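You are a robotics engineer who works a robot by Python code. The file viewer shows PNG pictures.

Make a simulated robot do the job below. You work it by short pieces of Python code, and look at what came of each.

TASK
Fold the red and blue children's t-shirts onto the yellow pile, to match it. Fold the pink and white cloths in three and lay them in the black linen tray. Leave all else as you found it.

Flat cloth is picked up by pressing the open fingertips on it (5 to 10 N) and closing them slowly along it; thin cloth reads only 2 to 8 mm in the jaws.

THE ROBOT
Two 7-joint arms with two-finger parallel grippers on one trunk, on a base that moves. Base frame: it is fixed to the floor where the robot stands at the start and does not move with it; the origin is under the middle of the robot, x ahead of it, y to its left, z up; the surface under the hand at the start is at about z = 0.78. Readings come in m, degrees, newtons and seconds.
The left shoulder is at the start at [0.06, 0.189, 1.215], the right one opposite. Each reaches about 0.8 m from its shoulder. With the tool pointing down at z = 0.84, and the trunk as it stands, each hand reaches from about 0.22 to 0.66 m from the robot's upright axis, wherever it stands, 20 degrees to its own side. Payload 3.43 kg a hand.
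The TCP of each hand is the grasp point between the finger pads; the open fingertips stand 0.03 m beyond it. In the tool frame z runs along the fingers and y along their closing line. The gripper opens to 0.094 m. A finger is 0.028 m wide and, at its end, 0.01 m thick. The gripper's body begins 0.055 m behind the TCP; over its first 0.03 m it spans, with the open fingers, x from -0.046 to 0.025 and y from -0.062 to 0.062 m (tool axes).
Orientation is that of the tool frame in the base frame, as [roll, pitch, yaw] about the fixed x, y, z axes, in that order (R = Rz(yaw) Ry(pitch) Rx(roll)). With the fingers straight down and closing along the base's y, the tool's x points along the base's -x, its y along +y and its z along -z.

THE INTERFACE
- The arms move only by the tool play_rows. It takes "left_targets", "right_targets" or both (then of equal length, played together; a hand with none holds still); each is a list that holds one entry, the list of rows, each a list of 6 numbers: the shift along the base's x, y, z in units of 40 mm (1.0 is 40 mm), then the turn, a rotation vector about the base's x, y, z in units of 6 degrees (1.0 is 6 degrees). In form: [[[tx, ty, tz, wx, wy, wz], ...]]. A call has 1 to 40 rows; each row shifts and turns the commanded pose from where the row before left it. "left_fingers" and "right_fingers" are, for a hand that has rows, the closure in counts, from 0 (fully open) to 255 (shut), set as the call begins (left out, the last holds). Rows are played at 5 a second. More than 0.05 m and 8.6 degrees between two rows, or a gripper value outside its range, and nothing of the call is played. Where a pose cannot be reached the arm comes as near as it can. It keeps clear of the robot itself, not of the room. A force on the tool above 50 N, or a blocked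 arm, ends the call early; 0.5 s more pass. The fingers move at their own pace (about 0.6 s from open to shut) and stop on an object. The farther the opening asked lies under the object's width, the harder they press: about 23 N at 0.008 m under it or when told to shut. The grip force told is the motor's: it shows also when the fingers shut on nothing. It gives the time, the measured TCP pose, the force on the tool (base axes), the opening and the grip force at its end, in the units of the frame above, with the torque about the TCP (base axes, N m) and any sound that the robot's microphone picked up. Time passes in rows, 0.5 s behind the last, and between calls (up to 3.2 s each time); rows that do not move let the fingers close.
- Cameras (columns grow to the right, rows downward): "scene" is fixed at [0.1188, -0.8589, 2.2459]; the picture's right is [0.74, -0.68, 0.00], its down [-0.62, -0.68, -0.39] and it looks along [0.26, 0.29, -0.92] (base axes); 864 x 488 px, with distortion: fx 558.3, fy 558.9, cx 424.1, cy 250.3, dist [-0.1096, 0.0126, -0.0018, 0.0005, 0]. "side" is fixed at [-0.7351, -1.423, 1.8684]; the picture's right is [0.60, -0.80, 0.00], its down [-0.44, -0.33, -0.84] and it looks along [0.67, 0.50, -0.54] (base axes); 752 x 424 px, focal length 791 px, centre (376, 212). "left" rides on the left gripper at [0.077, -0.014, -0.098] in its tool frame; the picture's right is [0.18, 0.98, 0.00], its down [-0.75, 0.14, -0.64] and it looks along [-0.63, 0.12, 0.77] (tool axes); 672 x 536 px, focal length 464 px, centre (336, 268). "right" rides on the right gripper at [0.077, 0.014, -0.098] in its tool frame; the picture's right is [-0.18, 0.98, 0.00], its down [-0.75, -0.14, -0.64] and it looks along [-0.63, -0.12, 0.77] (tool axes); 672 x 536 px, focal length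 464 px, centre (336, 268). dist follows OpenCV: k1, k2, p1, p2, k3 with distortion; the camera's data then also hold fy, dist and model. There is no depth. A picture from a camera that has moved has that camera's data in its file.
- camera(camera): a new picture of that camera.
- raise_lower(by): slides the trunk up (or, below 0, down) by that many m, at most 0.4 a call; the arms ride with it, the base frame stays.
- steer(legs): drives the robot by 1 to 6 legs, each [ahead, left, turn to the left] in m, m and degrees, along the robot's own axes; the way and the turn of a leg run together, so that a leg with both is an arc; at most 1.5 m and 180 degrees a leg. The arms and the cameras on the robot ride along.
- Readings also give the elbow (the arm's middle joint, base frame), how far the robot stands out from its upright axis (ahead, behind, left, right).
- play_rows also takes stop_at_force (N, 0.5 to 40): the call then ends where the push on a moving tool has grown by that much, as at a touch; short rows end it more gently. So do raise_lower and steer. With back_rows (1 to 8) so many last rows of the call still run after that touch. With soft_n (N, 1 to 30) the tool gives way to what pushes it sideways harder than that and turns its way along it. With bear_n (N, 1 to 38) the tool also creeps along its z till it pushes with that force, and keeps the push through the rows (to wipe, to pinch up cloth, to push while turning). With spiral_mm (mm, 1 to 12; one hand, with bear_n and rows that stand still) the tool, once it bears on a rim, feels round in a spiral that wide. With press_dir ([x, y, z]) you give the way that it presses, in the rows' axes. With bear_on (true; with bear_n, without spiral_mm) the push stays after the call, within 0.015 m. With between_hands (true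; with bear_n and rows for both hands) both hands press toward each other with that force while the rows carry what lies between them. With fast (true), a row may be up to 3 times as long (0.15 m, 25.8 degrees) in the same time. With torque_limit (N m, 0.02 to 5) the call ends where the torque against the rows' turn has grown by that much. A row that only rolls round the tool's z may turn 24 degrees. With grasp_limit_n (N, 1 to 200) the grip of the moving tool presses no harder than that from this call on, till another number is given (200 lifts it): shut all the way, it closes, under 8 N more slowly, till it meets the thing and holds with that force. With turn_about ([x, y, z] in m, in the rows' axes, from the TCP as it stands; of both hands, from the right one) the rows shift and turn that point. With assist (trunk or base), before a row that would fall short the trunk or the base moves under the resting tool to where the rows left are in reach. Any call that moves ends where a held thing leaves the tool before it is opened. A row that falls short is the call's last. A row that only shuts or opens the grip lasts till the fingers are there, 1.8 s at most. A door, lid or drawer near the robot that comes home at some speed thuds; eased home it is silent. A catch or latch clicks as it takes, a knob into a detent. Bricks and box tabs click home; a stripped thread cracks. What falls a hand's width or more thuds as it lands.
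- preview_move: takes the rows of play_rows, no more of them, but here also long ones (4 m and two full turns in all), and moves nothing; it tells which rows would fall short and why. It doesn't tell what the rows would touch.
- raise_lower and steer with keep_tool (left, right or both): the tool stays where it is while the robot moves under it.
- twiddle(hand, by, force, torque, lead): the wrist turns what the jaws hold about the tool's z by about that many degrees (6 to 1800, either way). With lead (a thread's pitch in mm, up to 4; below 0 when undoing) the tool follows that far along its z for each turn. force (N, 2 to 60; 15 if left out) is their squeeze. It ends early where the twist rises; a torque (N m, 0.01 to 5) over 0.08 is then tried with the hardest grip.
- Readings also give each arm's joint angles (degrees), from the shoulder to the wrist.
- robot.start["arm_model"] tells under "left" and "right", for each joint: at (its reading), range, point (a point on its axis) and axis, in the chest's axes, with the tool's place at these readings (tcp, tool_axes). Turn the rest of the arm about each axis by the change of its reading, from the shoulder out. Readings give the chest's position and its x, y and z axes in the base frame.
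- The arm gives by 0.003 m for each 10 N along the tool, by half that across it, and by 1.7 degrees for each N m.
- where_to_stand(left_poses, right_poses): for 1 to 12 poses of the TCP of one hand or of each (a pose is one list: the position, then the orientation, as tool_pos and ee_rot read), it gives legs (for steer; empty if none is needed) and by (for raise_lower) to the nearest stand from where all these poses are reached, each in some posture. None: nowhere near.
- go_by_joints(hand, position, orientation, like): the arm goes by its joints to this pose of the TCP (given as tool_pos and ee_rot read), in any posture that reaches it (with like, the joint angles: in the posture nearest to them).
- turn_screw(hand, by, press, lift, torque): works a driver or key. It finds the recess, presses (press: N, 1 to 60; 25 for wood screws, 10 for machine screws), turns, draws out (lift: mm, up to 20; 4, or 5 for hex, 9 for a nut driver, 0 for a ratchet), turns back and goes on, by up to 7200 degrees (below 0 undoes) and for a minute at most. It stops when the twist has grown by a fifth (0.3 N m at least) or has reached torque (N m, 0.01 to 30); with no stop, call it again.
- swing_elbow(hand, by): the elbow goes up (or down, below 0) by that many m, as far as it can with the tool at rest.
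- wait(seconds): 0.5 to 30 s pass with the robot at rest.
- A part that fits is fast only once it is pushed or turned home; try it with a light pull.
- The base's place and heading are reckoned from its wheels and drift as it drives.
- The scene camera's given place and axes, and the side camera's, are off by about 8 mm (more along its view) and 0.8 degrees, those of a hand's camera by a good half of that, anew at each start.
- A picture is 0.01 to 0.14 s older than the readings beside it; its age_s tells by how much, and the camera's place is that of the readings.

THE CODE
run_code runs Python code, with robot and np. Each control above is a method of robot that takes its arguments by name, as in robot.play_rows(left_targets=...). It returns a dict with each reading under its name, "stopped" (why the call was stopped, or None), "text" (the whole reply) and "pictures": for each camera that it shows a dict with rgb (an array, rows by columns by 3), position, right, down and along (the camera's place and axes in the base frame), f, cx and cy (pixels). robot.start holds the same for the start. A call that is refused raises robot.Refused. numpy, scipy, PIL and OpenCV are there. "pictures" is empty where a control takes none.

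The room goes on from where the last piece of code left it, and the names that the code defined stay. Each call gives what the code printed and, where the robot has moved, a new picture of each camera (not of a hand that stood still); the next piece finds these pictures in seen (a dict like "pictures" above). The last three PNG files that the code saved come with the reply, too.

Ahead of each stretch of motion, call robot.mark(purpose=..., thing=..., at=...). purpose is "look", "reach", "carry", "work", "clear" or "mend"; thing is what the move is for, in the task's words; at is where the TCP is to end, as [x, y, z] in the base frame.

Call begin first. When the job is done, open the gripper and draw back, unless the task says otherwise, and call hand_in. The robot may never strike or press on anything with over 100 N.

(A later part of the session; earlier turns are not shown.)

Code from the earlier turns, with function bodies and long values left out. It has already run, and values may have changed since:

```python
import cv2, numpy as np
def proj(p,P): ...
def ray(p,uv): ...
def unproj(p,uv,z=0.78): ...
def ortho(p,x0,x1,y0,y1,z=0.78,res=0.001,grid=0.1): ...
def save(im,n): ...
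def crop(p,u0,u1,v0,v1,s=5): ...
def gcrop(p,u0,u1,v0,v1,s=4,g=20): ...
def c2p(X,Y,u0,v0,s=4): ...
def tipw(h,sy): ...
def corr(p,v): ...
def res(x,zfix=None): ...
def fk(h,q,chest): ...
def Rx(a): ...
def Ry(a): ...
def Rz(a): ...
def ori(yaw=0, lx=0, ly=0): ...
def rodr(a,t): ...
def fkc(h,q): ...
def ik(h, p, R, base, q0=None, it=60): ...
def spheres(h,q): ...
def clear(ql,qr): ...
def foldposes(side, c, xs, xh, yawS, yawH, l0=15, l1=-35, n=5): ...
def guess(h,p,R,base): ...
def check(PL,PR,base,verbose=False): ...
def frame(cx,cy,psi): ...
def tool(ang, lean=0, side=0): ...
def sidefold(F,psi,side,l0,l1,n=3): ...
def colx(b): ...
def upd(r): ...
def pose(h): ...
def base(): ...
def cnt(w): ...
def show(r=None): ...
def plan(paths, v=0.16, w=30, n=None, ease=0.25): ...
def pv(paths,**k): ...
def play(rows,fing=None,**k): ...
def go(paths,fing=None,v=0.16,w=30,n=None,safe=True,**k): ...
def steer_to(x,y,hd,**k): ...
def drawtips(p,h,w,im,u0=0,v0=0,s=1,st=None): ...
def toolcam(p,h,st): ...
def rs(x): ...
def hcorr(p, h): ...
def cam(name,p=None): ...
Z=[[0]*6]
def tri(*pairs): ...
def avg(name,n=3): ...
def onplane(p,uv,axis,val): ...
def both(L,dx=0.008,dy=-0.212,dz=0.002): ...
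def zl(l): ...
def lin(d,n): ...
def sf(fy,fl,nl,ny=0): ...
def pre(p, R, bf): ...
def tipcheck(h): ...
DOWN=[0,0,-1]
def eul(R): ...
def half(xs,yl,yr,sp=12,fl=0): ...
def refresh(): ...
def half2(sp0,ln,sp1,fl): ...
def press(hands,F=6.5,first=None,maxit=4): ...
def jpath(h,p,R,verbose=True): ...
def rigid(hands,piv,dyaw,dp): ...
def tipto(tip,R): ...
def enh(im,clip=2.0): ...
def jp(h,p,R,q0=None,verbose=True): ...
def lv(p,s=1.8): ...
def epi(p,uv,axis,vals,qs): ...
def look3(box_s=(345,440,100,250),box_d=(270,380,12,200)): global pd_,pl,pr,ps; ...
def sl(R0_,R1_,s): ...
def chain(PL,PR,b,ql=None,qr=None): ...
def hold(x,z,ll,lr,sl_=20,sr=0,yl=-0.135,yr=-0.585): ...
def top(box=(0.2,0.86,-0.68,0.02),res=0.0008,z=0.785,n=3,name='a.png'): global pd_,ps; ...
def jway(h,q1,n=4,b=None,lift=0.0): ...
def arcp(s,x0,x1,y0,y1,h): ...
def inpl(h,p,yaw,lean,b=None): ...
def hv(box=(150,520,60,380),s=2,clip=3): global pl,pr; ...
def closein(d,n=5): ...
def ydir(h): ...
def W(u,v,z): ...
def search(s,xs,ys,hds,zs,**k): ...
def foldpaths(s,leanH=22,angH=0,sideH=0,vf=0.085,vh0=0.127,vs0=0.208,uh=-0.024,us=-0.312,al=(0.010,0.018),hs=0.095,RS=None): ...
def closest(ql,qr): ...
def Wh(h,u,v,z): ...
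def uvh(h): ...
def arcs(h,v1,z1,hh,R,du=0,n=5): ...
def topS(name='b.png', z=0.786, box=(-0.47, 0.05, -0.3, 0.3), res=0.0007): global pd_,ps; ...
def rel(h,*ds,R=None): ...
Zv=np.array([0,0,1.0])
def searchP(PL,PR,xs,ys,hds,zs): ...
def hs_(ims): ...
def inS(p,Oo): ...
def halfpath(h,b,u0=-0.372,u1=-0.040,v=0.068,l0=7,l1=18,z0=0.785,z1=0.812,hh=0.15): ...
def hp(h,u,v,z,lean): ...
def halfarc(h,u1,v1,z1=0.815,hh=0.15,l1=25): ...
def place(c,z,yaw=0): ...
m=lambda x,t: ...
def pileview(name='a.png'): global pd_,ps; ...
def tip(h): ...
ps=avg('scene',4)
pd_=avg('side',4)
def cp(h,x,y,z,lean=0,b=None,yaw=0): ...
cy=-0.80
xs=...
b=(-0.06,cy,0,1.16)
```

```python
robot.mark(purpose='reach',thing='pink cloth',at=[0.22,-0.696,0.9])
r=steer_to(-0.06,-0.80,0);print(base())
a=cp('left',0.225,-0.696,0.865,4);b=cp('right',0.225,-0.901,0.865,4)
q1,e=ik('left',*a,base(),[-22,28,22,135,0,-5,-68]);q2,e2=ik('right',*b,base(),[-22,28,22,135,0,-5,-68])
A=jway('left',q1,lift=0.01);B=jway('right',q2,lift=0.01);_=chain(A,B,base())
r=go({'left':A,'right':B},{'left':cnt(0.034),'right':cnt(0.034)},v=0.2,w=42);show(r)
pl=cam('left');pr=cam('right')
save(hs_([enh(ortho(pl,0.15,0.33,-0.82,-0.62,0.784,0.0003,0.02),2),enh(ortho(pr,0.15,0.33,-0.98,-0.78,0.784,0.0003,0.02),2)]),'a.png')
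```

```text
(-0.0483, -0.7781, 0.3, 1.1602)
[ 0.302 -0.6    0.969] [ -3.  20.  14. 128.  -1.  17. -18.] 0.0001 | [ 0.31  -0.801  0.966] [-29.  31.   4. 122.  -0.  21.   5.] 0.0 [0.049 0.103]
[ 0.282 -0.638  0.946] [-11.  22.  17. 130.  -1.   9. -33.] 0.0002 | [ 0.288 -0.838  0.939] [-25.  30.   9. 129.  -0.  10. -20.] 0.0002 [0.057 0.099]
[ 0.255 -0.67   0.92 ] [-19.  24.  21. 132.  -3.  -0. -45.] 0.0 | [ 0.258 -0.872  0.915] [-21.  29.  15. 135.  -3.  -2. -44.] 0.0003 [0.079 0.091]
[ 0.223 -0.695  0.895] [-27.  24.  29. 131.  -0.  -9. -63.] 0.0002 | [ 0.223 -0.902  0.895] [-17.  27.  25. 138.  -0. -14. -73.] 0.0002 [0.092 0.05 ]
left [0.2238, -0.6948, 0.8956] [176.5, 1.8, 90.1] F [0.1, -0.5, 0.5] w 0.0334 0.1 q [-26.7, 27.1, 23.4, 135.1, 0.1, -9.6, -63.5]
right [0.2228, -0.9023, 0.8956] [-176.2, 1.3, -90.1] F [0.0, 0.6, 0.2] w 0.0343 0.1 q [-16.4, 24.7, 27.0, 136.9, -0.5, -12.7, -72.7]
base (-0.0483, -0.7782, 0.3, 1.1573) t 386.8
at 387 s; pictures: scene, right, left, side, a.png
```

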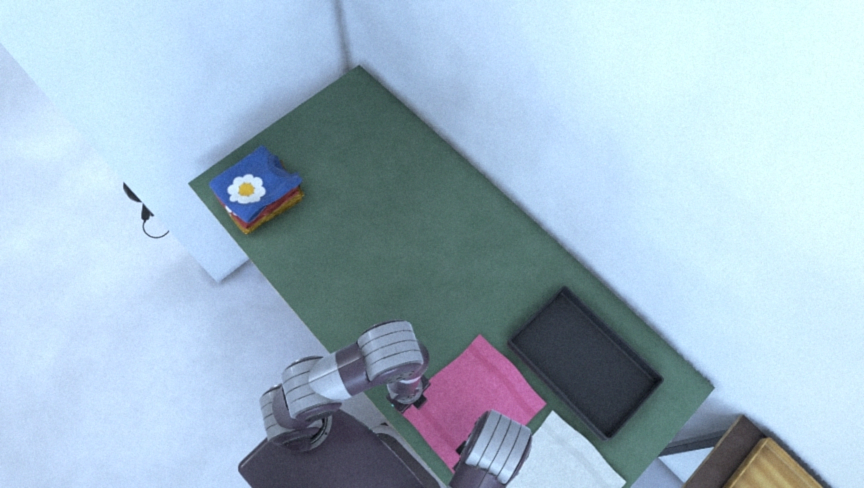

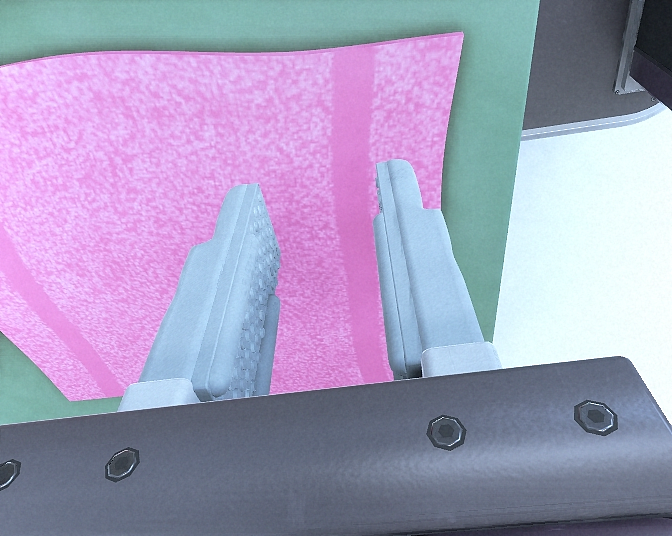

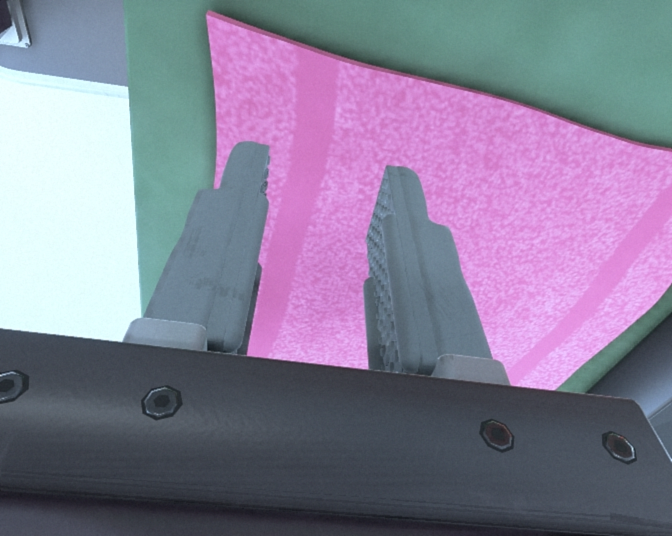

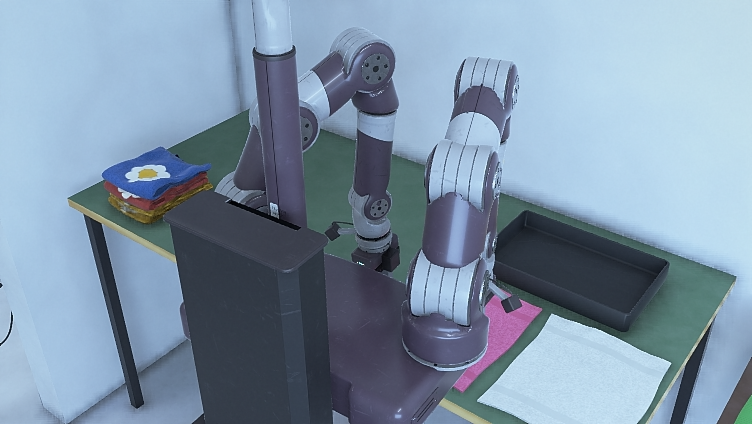

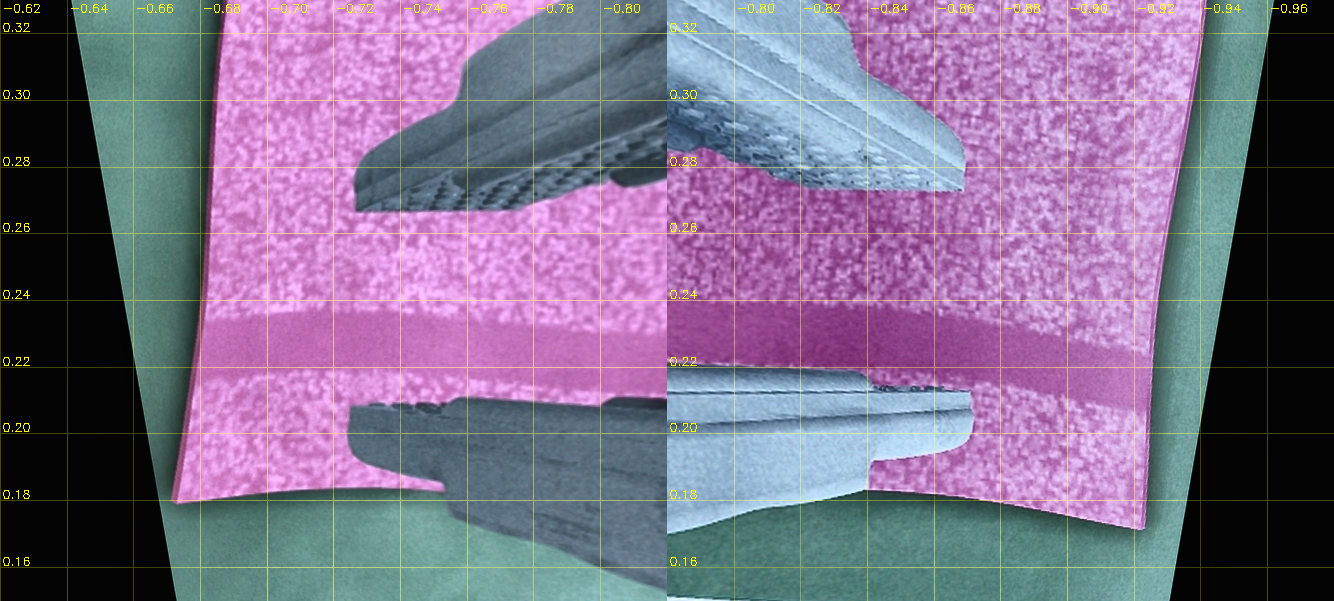

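```python
def edge_pts(p,vs,u0,u1,chan=lambda im:im[...,0]+im[...,2]):
    im=cv2.GaussianBlur(p['rgb'].astype(float),(0,0),1.0);g=chan(im);o=[]
    for v in vs:
        row=g[v,u0:u1];d=np.abs(np.diff(row));i=d.argmax();o.append((u0+i+0.5,v))
    return o
eL=unproj(pl,edge_pts(pl,range(110,300,30),110,160),0.781);eR=unproj(pr,edge_pts(pr,range(150,330,30),485,535),0.781)
print(np.round(eL[:,:2],3).tolist(),np.degrees(np.polyfit(eL[:,1],eL[:,0],1)[0]));print(np.round(eR[:,:2],3).tolist(),np.degrees(np.polyfit(eR[:,1],eR[:,0],1)[0]))
print('far-left corner by right cam',np.round(unproj(pr,[(68,401)],0.785),3))
print('left edge',np.round(unproj(pl,[(208,14),(400,74),(560,117),(670,150)],0.785)[:,:2],3).tolist())
print('right edge',np.round(unproj(pr,[(463,33),(300,54),(120,53),(2,67)],0.785)[:,:2],3).tolist())
```

```text
[[0.145, -0.719], [0.144, -0.734], [0.143, -0.75], [0.143, -0.768], [0.142, -0.788], [0.14, -0.811], [0.139, -0.836]] 2.9347480941253075
[[0.146, -0.866], [0.147, -0.849], [0.147, -0.832], [0.148, -0.812], [0.149, -0.79], [0.151, -0.765]] 3.0157280973813636
far-left corner by right cam [[ 0.492 -0.692  0.785]]
left edge [[0.18, -0.672], [0.261, -0.682], [0.342, -0.689], [0.407, -0.696]]
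right edge [[0.171, -0.923], [0.237, -0.926], [0.312, -0.939], [0.367, -0.942]]
at 387 s; pictures: none, as the robot has not moved
```

```python
FR={'yaw':-3.0,'left':(np.array([0.206,-0.652]),np.array([0.180,-0.672])),'right':(np.array([0.203,-0.903]),np.array([0.171,-0.923]))}
def Wt(h,x,y,z): w,t=FR[h];return np.r_[t+Rz(FR['yaw'])[:2,:2]@(np.array([x,y])-w),z]
def Tw(h,p): w,t=FR[h];return np.r_[w+Rz(FR['yaw'])[:2,:2].T@(np.array(p)[:2]-t),p[2]]
def cw(h,x,y,z,lean=0,b=None,dyaw=0):
    s=1 if h=='left' else -1;p=Wt(h,x,y,z);return tipto(p,inpl(h,p,FR['yaw']+dyaw-90*s,lean,b)[1])
def inW(p,h):
    w,t=FR[h];q=dict(p);Rt=Rz(FR['yaw']).T;q['position']=Rt@(np.array(p['position'])-np.r_[t,0])+np.r_[w,0]
    for k in('right','down','along'): q[k]=Rt@np.array(p[k])
    return q
A=[cw('left',0.222,-0.676,z,4) for z in(0.82,0.789)];B=[cw('right',0.219,-0.880,z,4) for z in(0.82,0.790)]
_=chain(A,B,base())
robot.mark(purpose='reach',thing='pink cloth',at=[float(x) for x in A[-1][0]])
r=go({'left':A,'right':B},v=0.09)
r=play({'left':Z*6,'right':Z*6},bear_n=6.5,press_dir=DOWN);show(r);hv()
```

```text
[ 0.193 -0.696  0.85 ] [-31.  35.  30. 133.  -0. -22. -63.] 0.0001 | [ 0.186 -0.902  0.85 ] [-20.  33.  36. 135.  -0. -27. -67.] 0.0001 [0.051 0.019]
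[ 0.193 -0.696  0.819] [-31.  41.  33. 128.   0. -26. -63.] 0.0 | [ 0.186 -0.902  0.82 ] [-20.  39.  38. 129.  -0. -31. -67.] 0.0 [0.037 0.035]
left [0.1918, -0.6958, 0.8118] [176.2, 1.6, 86.8] F [0.9, 0.5, 6.3] w 0.0336 0.3 q [-31.0, 41.0, 35.8, 125.3, 0.7, -26.2, -63.1]
right [0.1863, -0.9012, 0.8127] [-176.5, 1.5, -92.5] F [-0.5, -0.5, 3.6] w 0.0343 0.4 q [-19.9, 36.3, 44.3, 124.4, -0.1, -28.8, -67.2]
base (-0.0483, -0.7782, 0.3, 1.1576) t 390.1
at 390 s; pictures: scene, right, left, side, a.png
```

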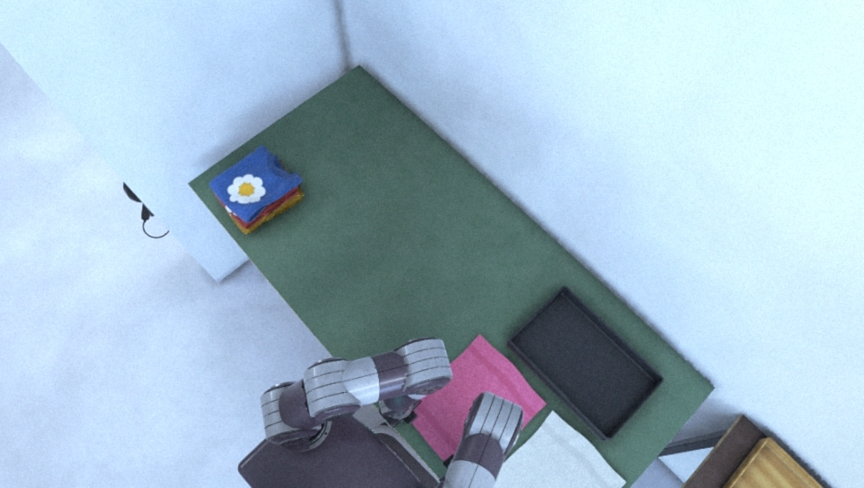

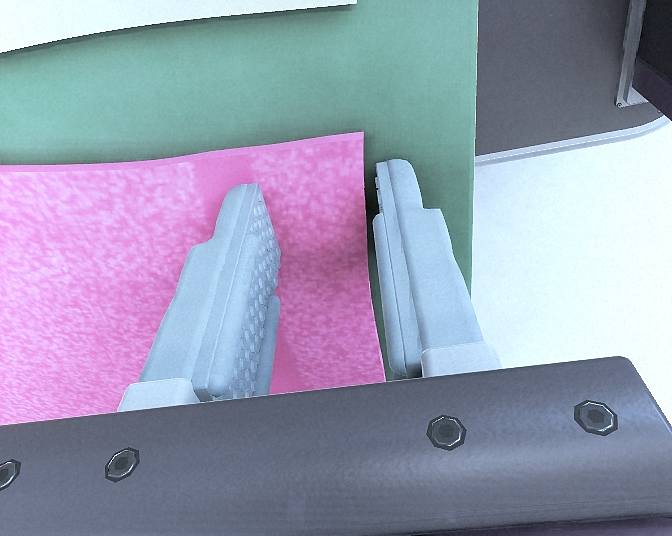

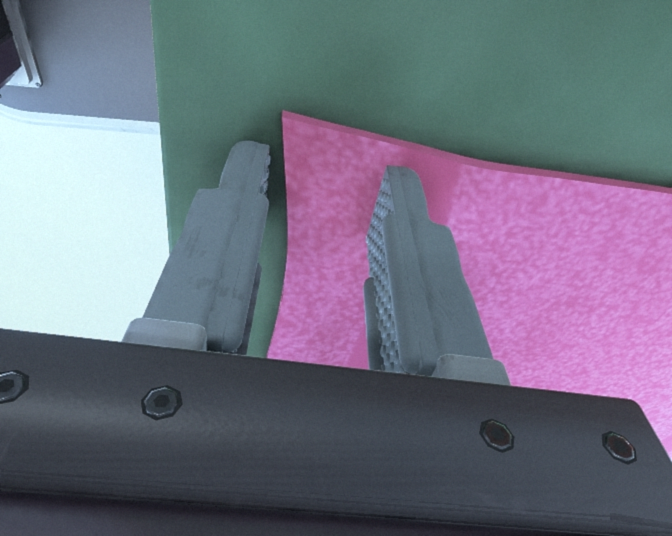

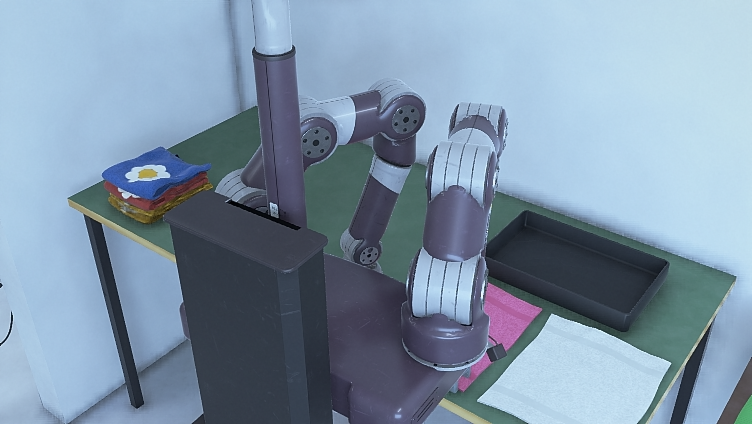

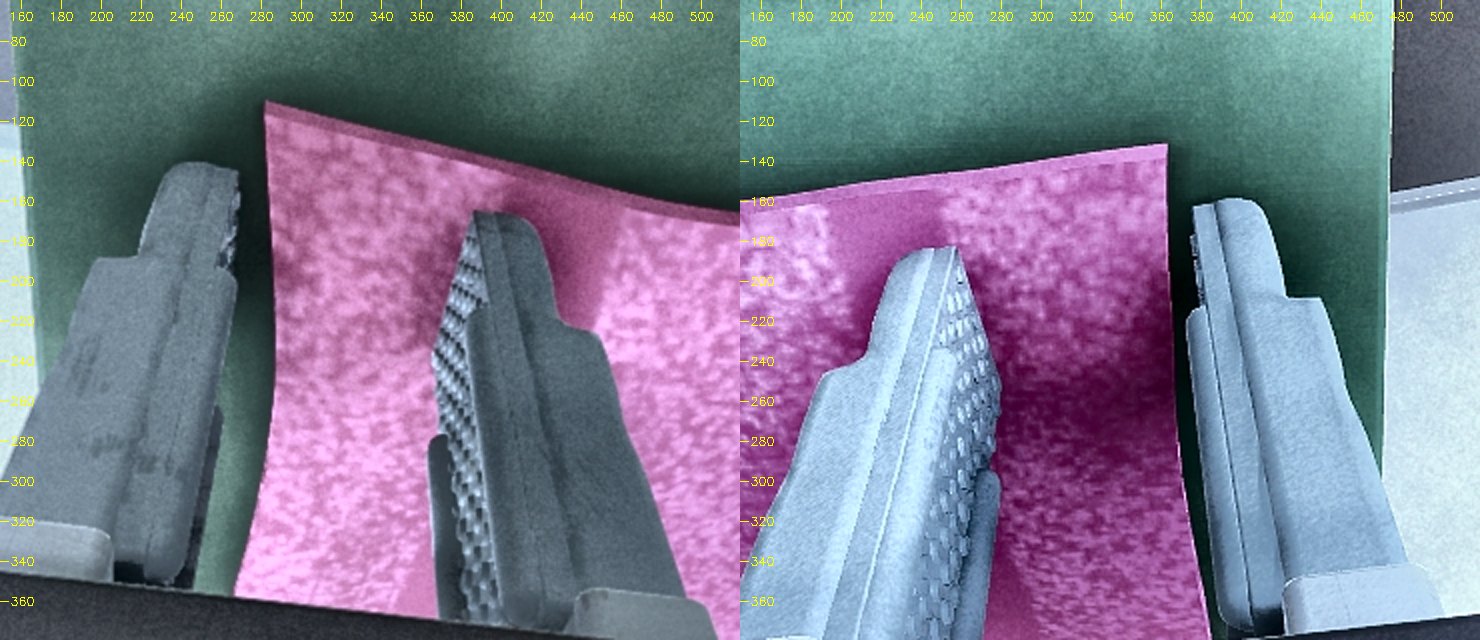

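```python
XW=Rz(FR['yaw'])@[1,0,0];YW=Rz(FR['yaw'])@[0,1,0]
r=closein({'left':XW*0.014-Zv*0.0003,'right':XW*0.014-Zv*0.0012},6);show(r);hv()
print(Tw('left',tip('left')),Tw('right',tip('right')))
```

```text
left [0.2047, -0.696, 0.8122] [176.7, 2.1, 86.8] F [-2.5, -2.5, 8.9] w 0.004 23.0 q [-28.6, 41.1, 34.3, 124.0, -1.1, -23.3, -63.8]
right [0.1995, -0.9019, 0.8133] [-176.2, 1.7, -92.9] F [-0.2, 1.1, 9.2] w 0.0067 7.4 q [-18.2, 36.4, 42.9, 123.3, -0.4, -26.7, -68.2]
base (-0.0483, -0.7782, 0.3, 1.1574) t 391.4
[ 0.23364529 -0.67577792  0.78226986] [ 0.23234332 -0.87954584  0.78337913]
at 391 s; pictures: scene, right, left, side, a.png
```

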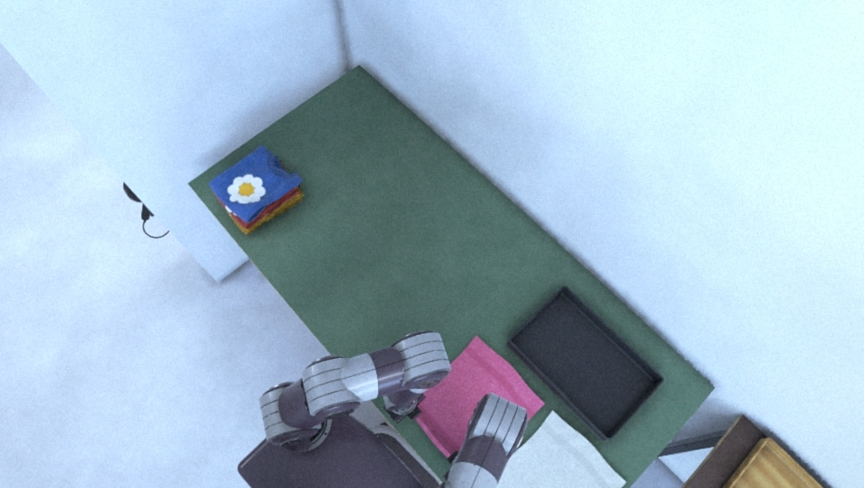

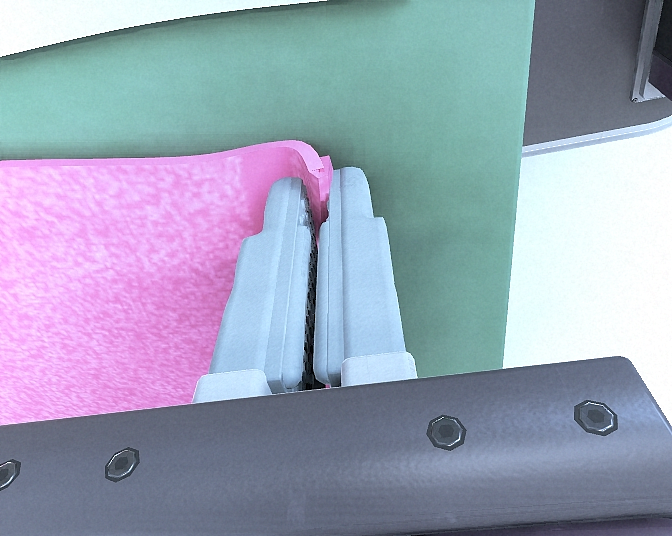

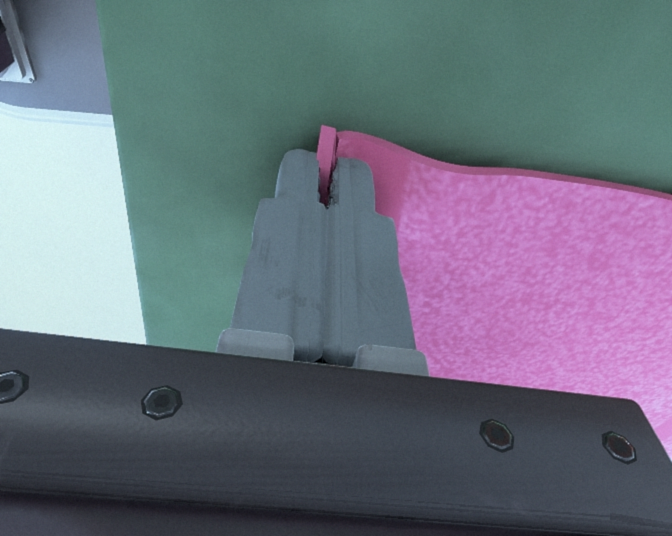

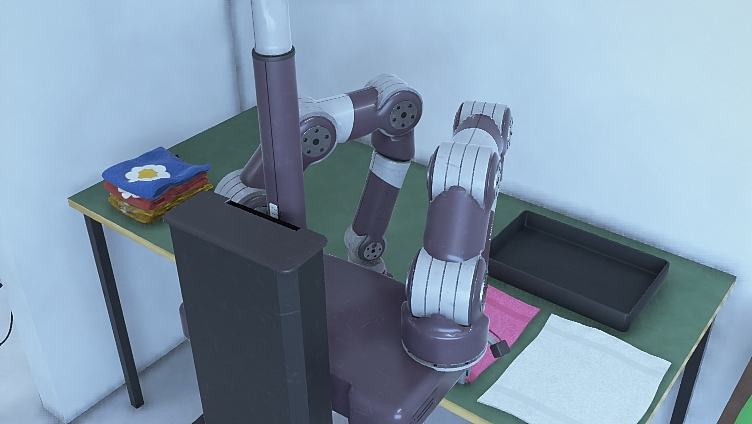

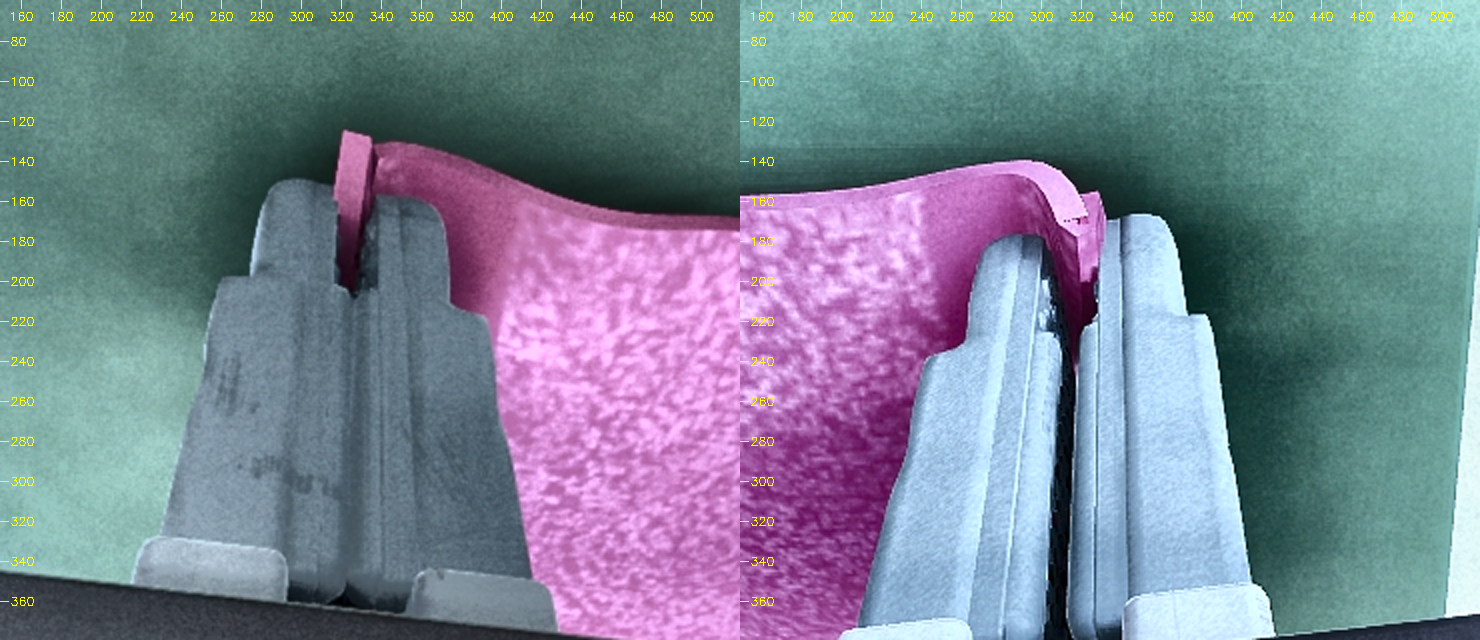

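```python
def carc(h,x1,dy,z1,hh,l0,l1,n=6):
    x0,y0,z0=Tw(h,tip(h));out=[]
    for t in np.linspace(0,1,n+1)[1:]:
        a=np.pi*t;k=(1-np.cos(a))/2
        out.append(cw(h,x0+(x1-x0)*k,y0+dy*k,z0+(z1-z0)*t+hh*np.sin(a),l0+(l1-l0)*t))
    return out
A=carc('left',0.362,-0.006,0.796,0.056,4,0);B=carc('right',0.361,-0.007,0.797,0.056,4,0)
robot.mark(purpose='work',thing='pink cloth',at=[float(x) for x in A[-1][0]])
r=go({'left':A,'right':B},{'left':255,'right':255},v=0.09,grasp_limit_n=200);show(r)
def cview(x0,x1,yl,yr,z=0.787,res=0.0005):
    global pl,pr,ps,pd_
    pl=cam('left');pr=cam('right');ps=avg('scene',2);pd_=avg('side',2)
    save(hs_([enh(ortho(inW(p,h),x0,x1,yr,yl,z,res,0.02),2) for p,h in((pl,'left'),(pr,'right'))]),'a.png')
    save(hs_([enh(ortho(p,x0,x1,yr,yl,z,res,0.02),2) for p in(ps,pd_)]),'b.png')
cview(0.26,0.56,-0.62,-0.95)
```

```text
left [0.3352, -0.7099, 0.8245] [179.7, -0.3, 86.9] F [0.2, -0.6, 2.5] w 0.0037 22.6 q [-21.0, 49.6, 18.1, 105.7, -3.4, 6.3, -68.9]
right [0.3303, -0.9154, 0.8243] [-179.9, -0.1, -92.9] F [0.1, 1.4, 0.3] w 0.0061 5.6 q [-8.9, 44.4, 25.8, 106.6, -3.6, 3.0, -74.5]
base (-0.0483, -0.7782, 0.3, 1.1637) t 395.8
at 396 s; pictures: scene, right, left, side, a.png, b.png
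```

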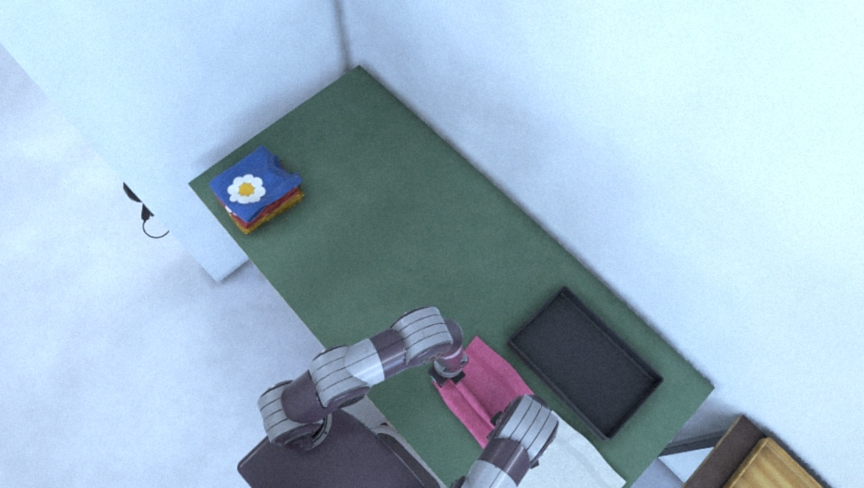

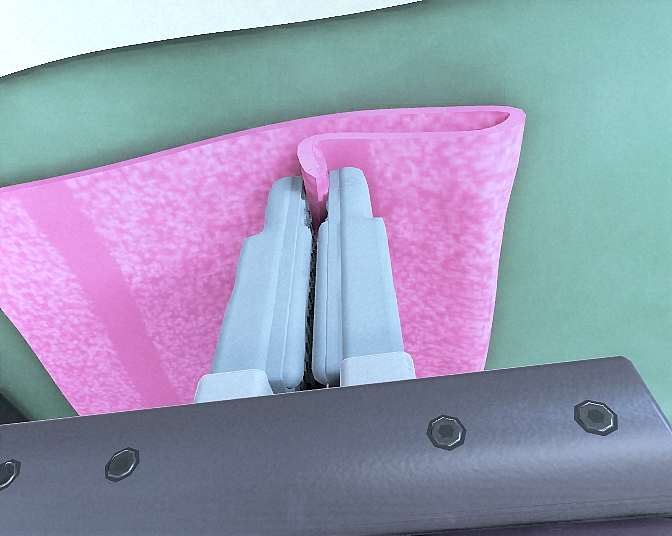

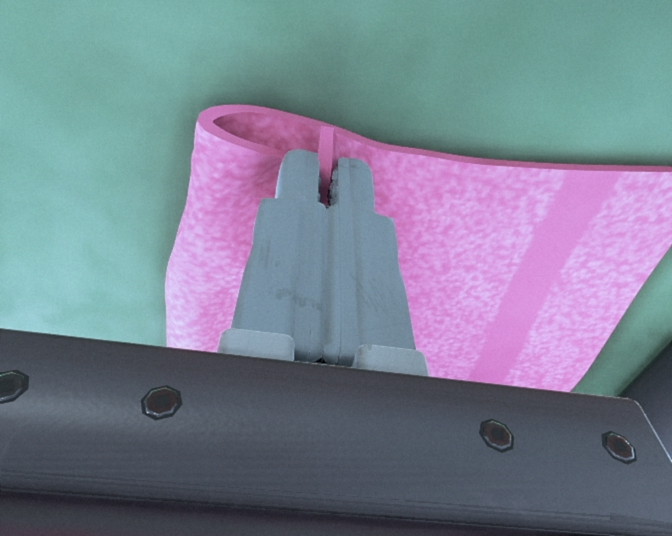

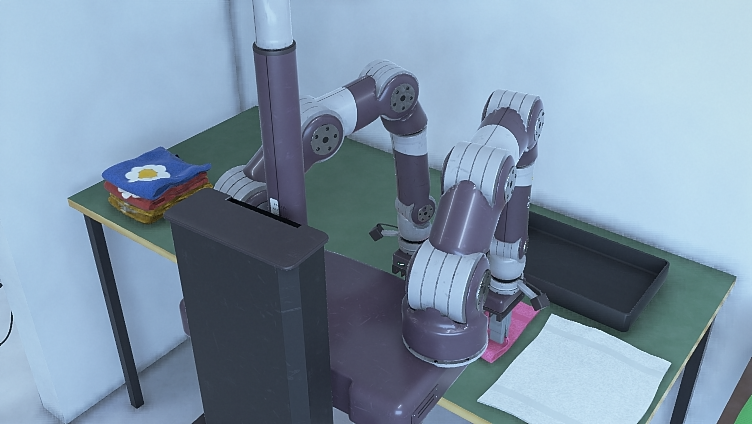

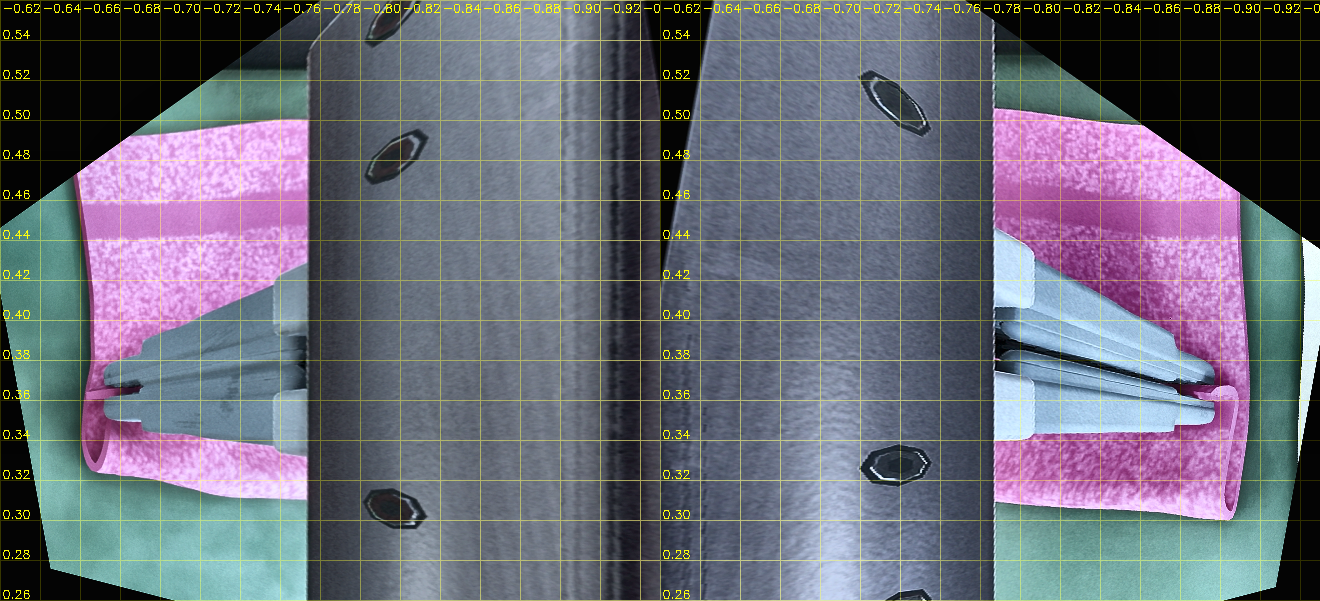

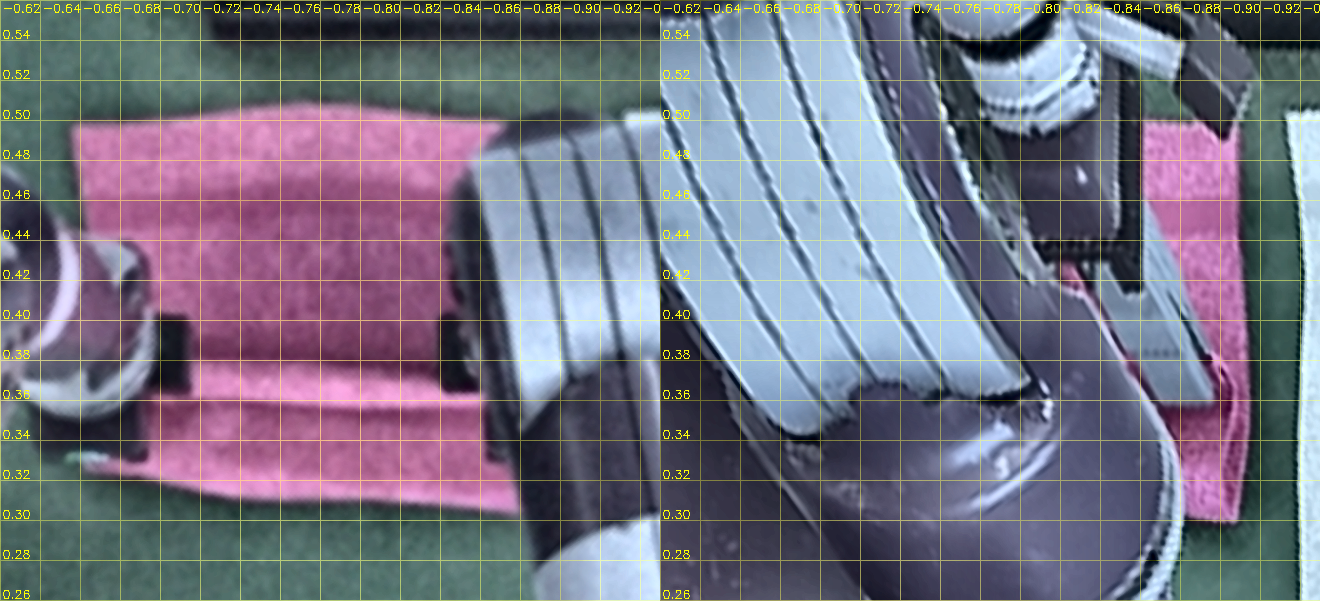

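```python
pl=avg('left',3);pr=avg('right',2)
q=dict(pl);q['rgb']=enh(pl['rgb'],4);save(gcrop(q,150,450,80,280,5),'a.png')
q=dict(pr);q['rgb']=enh(pr['rgb'],4);save(gcrop(q,250,550,80,280,4),'b.png')
```

```text
at 396 s; pictures: a.png, b.png
```

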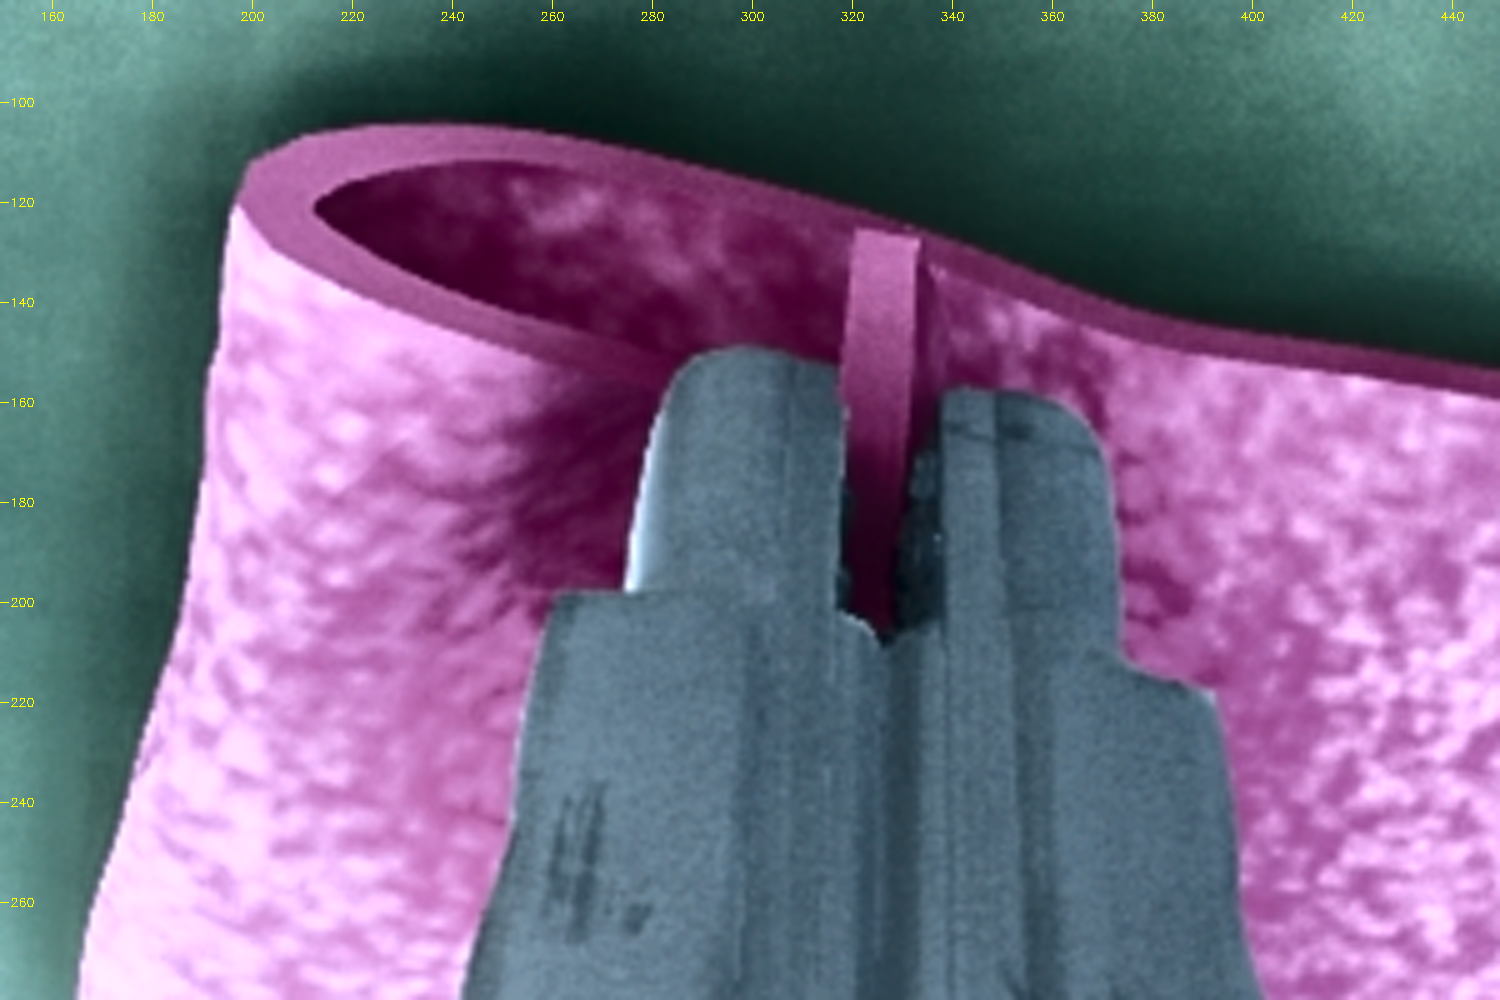

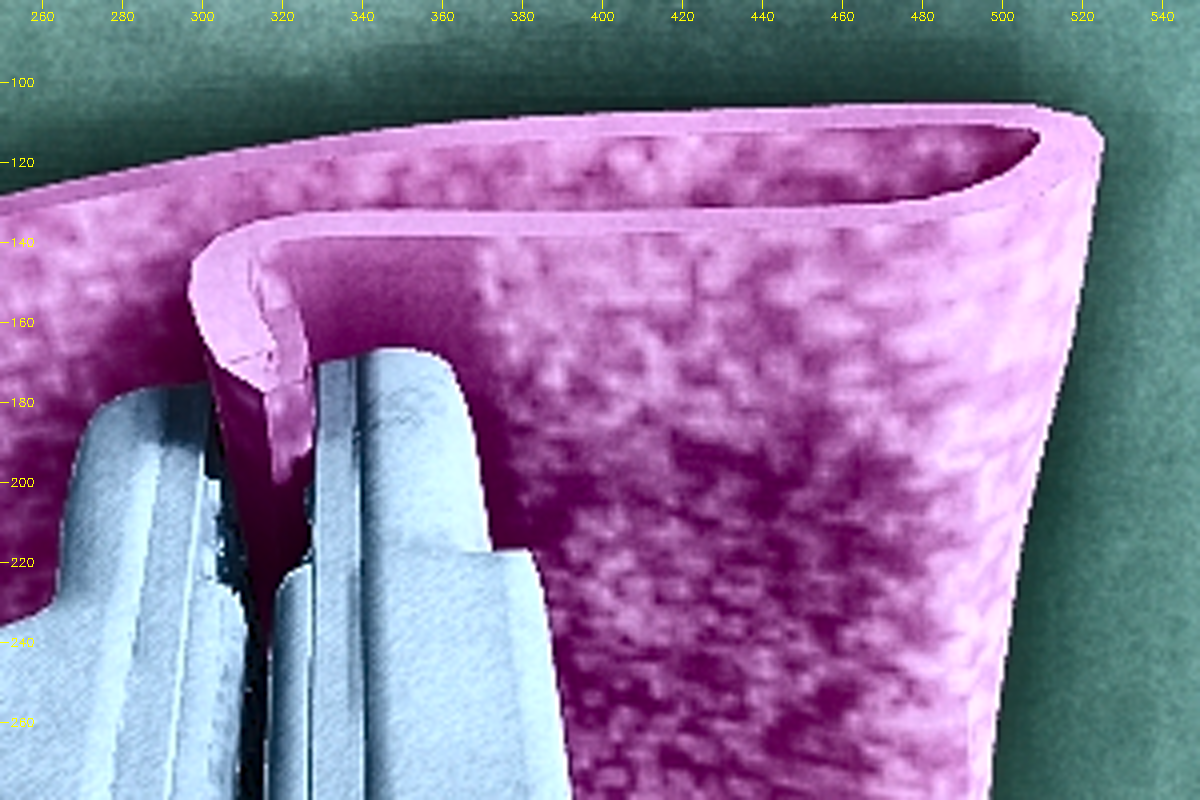

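```python
robot.mark(purpose='mend',thing='pink cloth',at=[0.305,-0.71,0.832])
r=go({'left':rel('left',Zv*0.012-XW*0.008,Zv*0.010-XW*0.032)},v=0.04);show(r)
cview(0.26,0.56,-0.62,-0.95)
q=dict(pl);q['rgb']=enh(pl['rgb'],4);save(gcrop(q,150,450,80,280,4),'c.png')
```

```text
left [0.3034, -0.7084, 0.8335] [179.7, -0.2, 87.0] F [0.6, -3.3, 0.0] w 0.0037 23.0 q [-22.7, 43.7, 23.6, 110.2, -9.4, 2.2, -61.1]
right [0.3301, -0.9152, 0.8243] [-179.9, -0.1, -92.9] F [-0.2, 2.7, 0.5] w 0.0061 6.1 q [-8.9, 44.5, 25.7, 106.7, -3.0, 2.9, -75.0]
base (-0.0483, -0.7782, 0.3, 1.1637) t 397.5
at 397 s; pictures: scene, left, side, a.png, b.png, c.png
```

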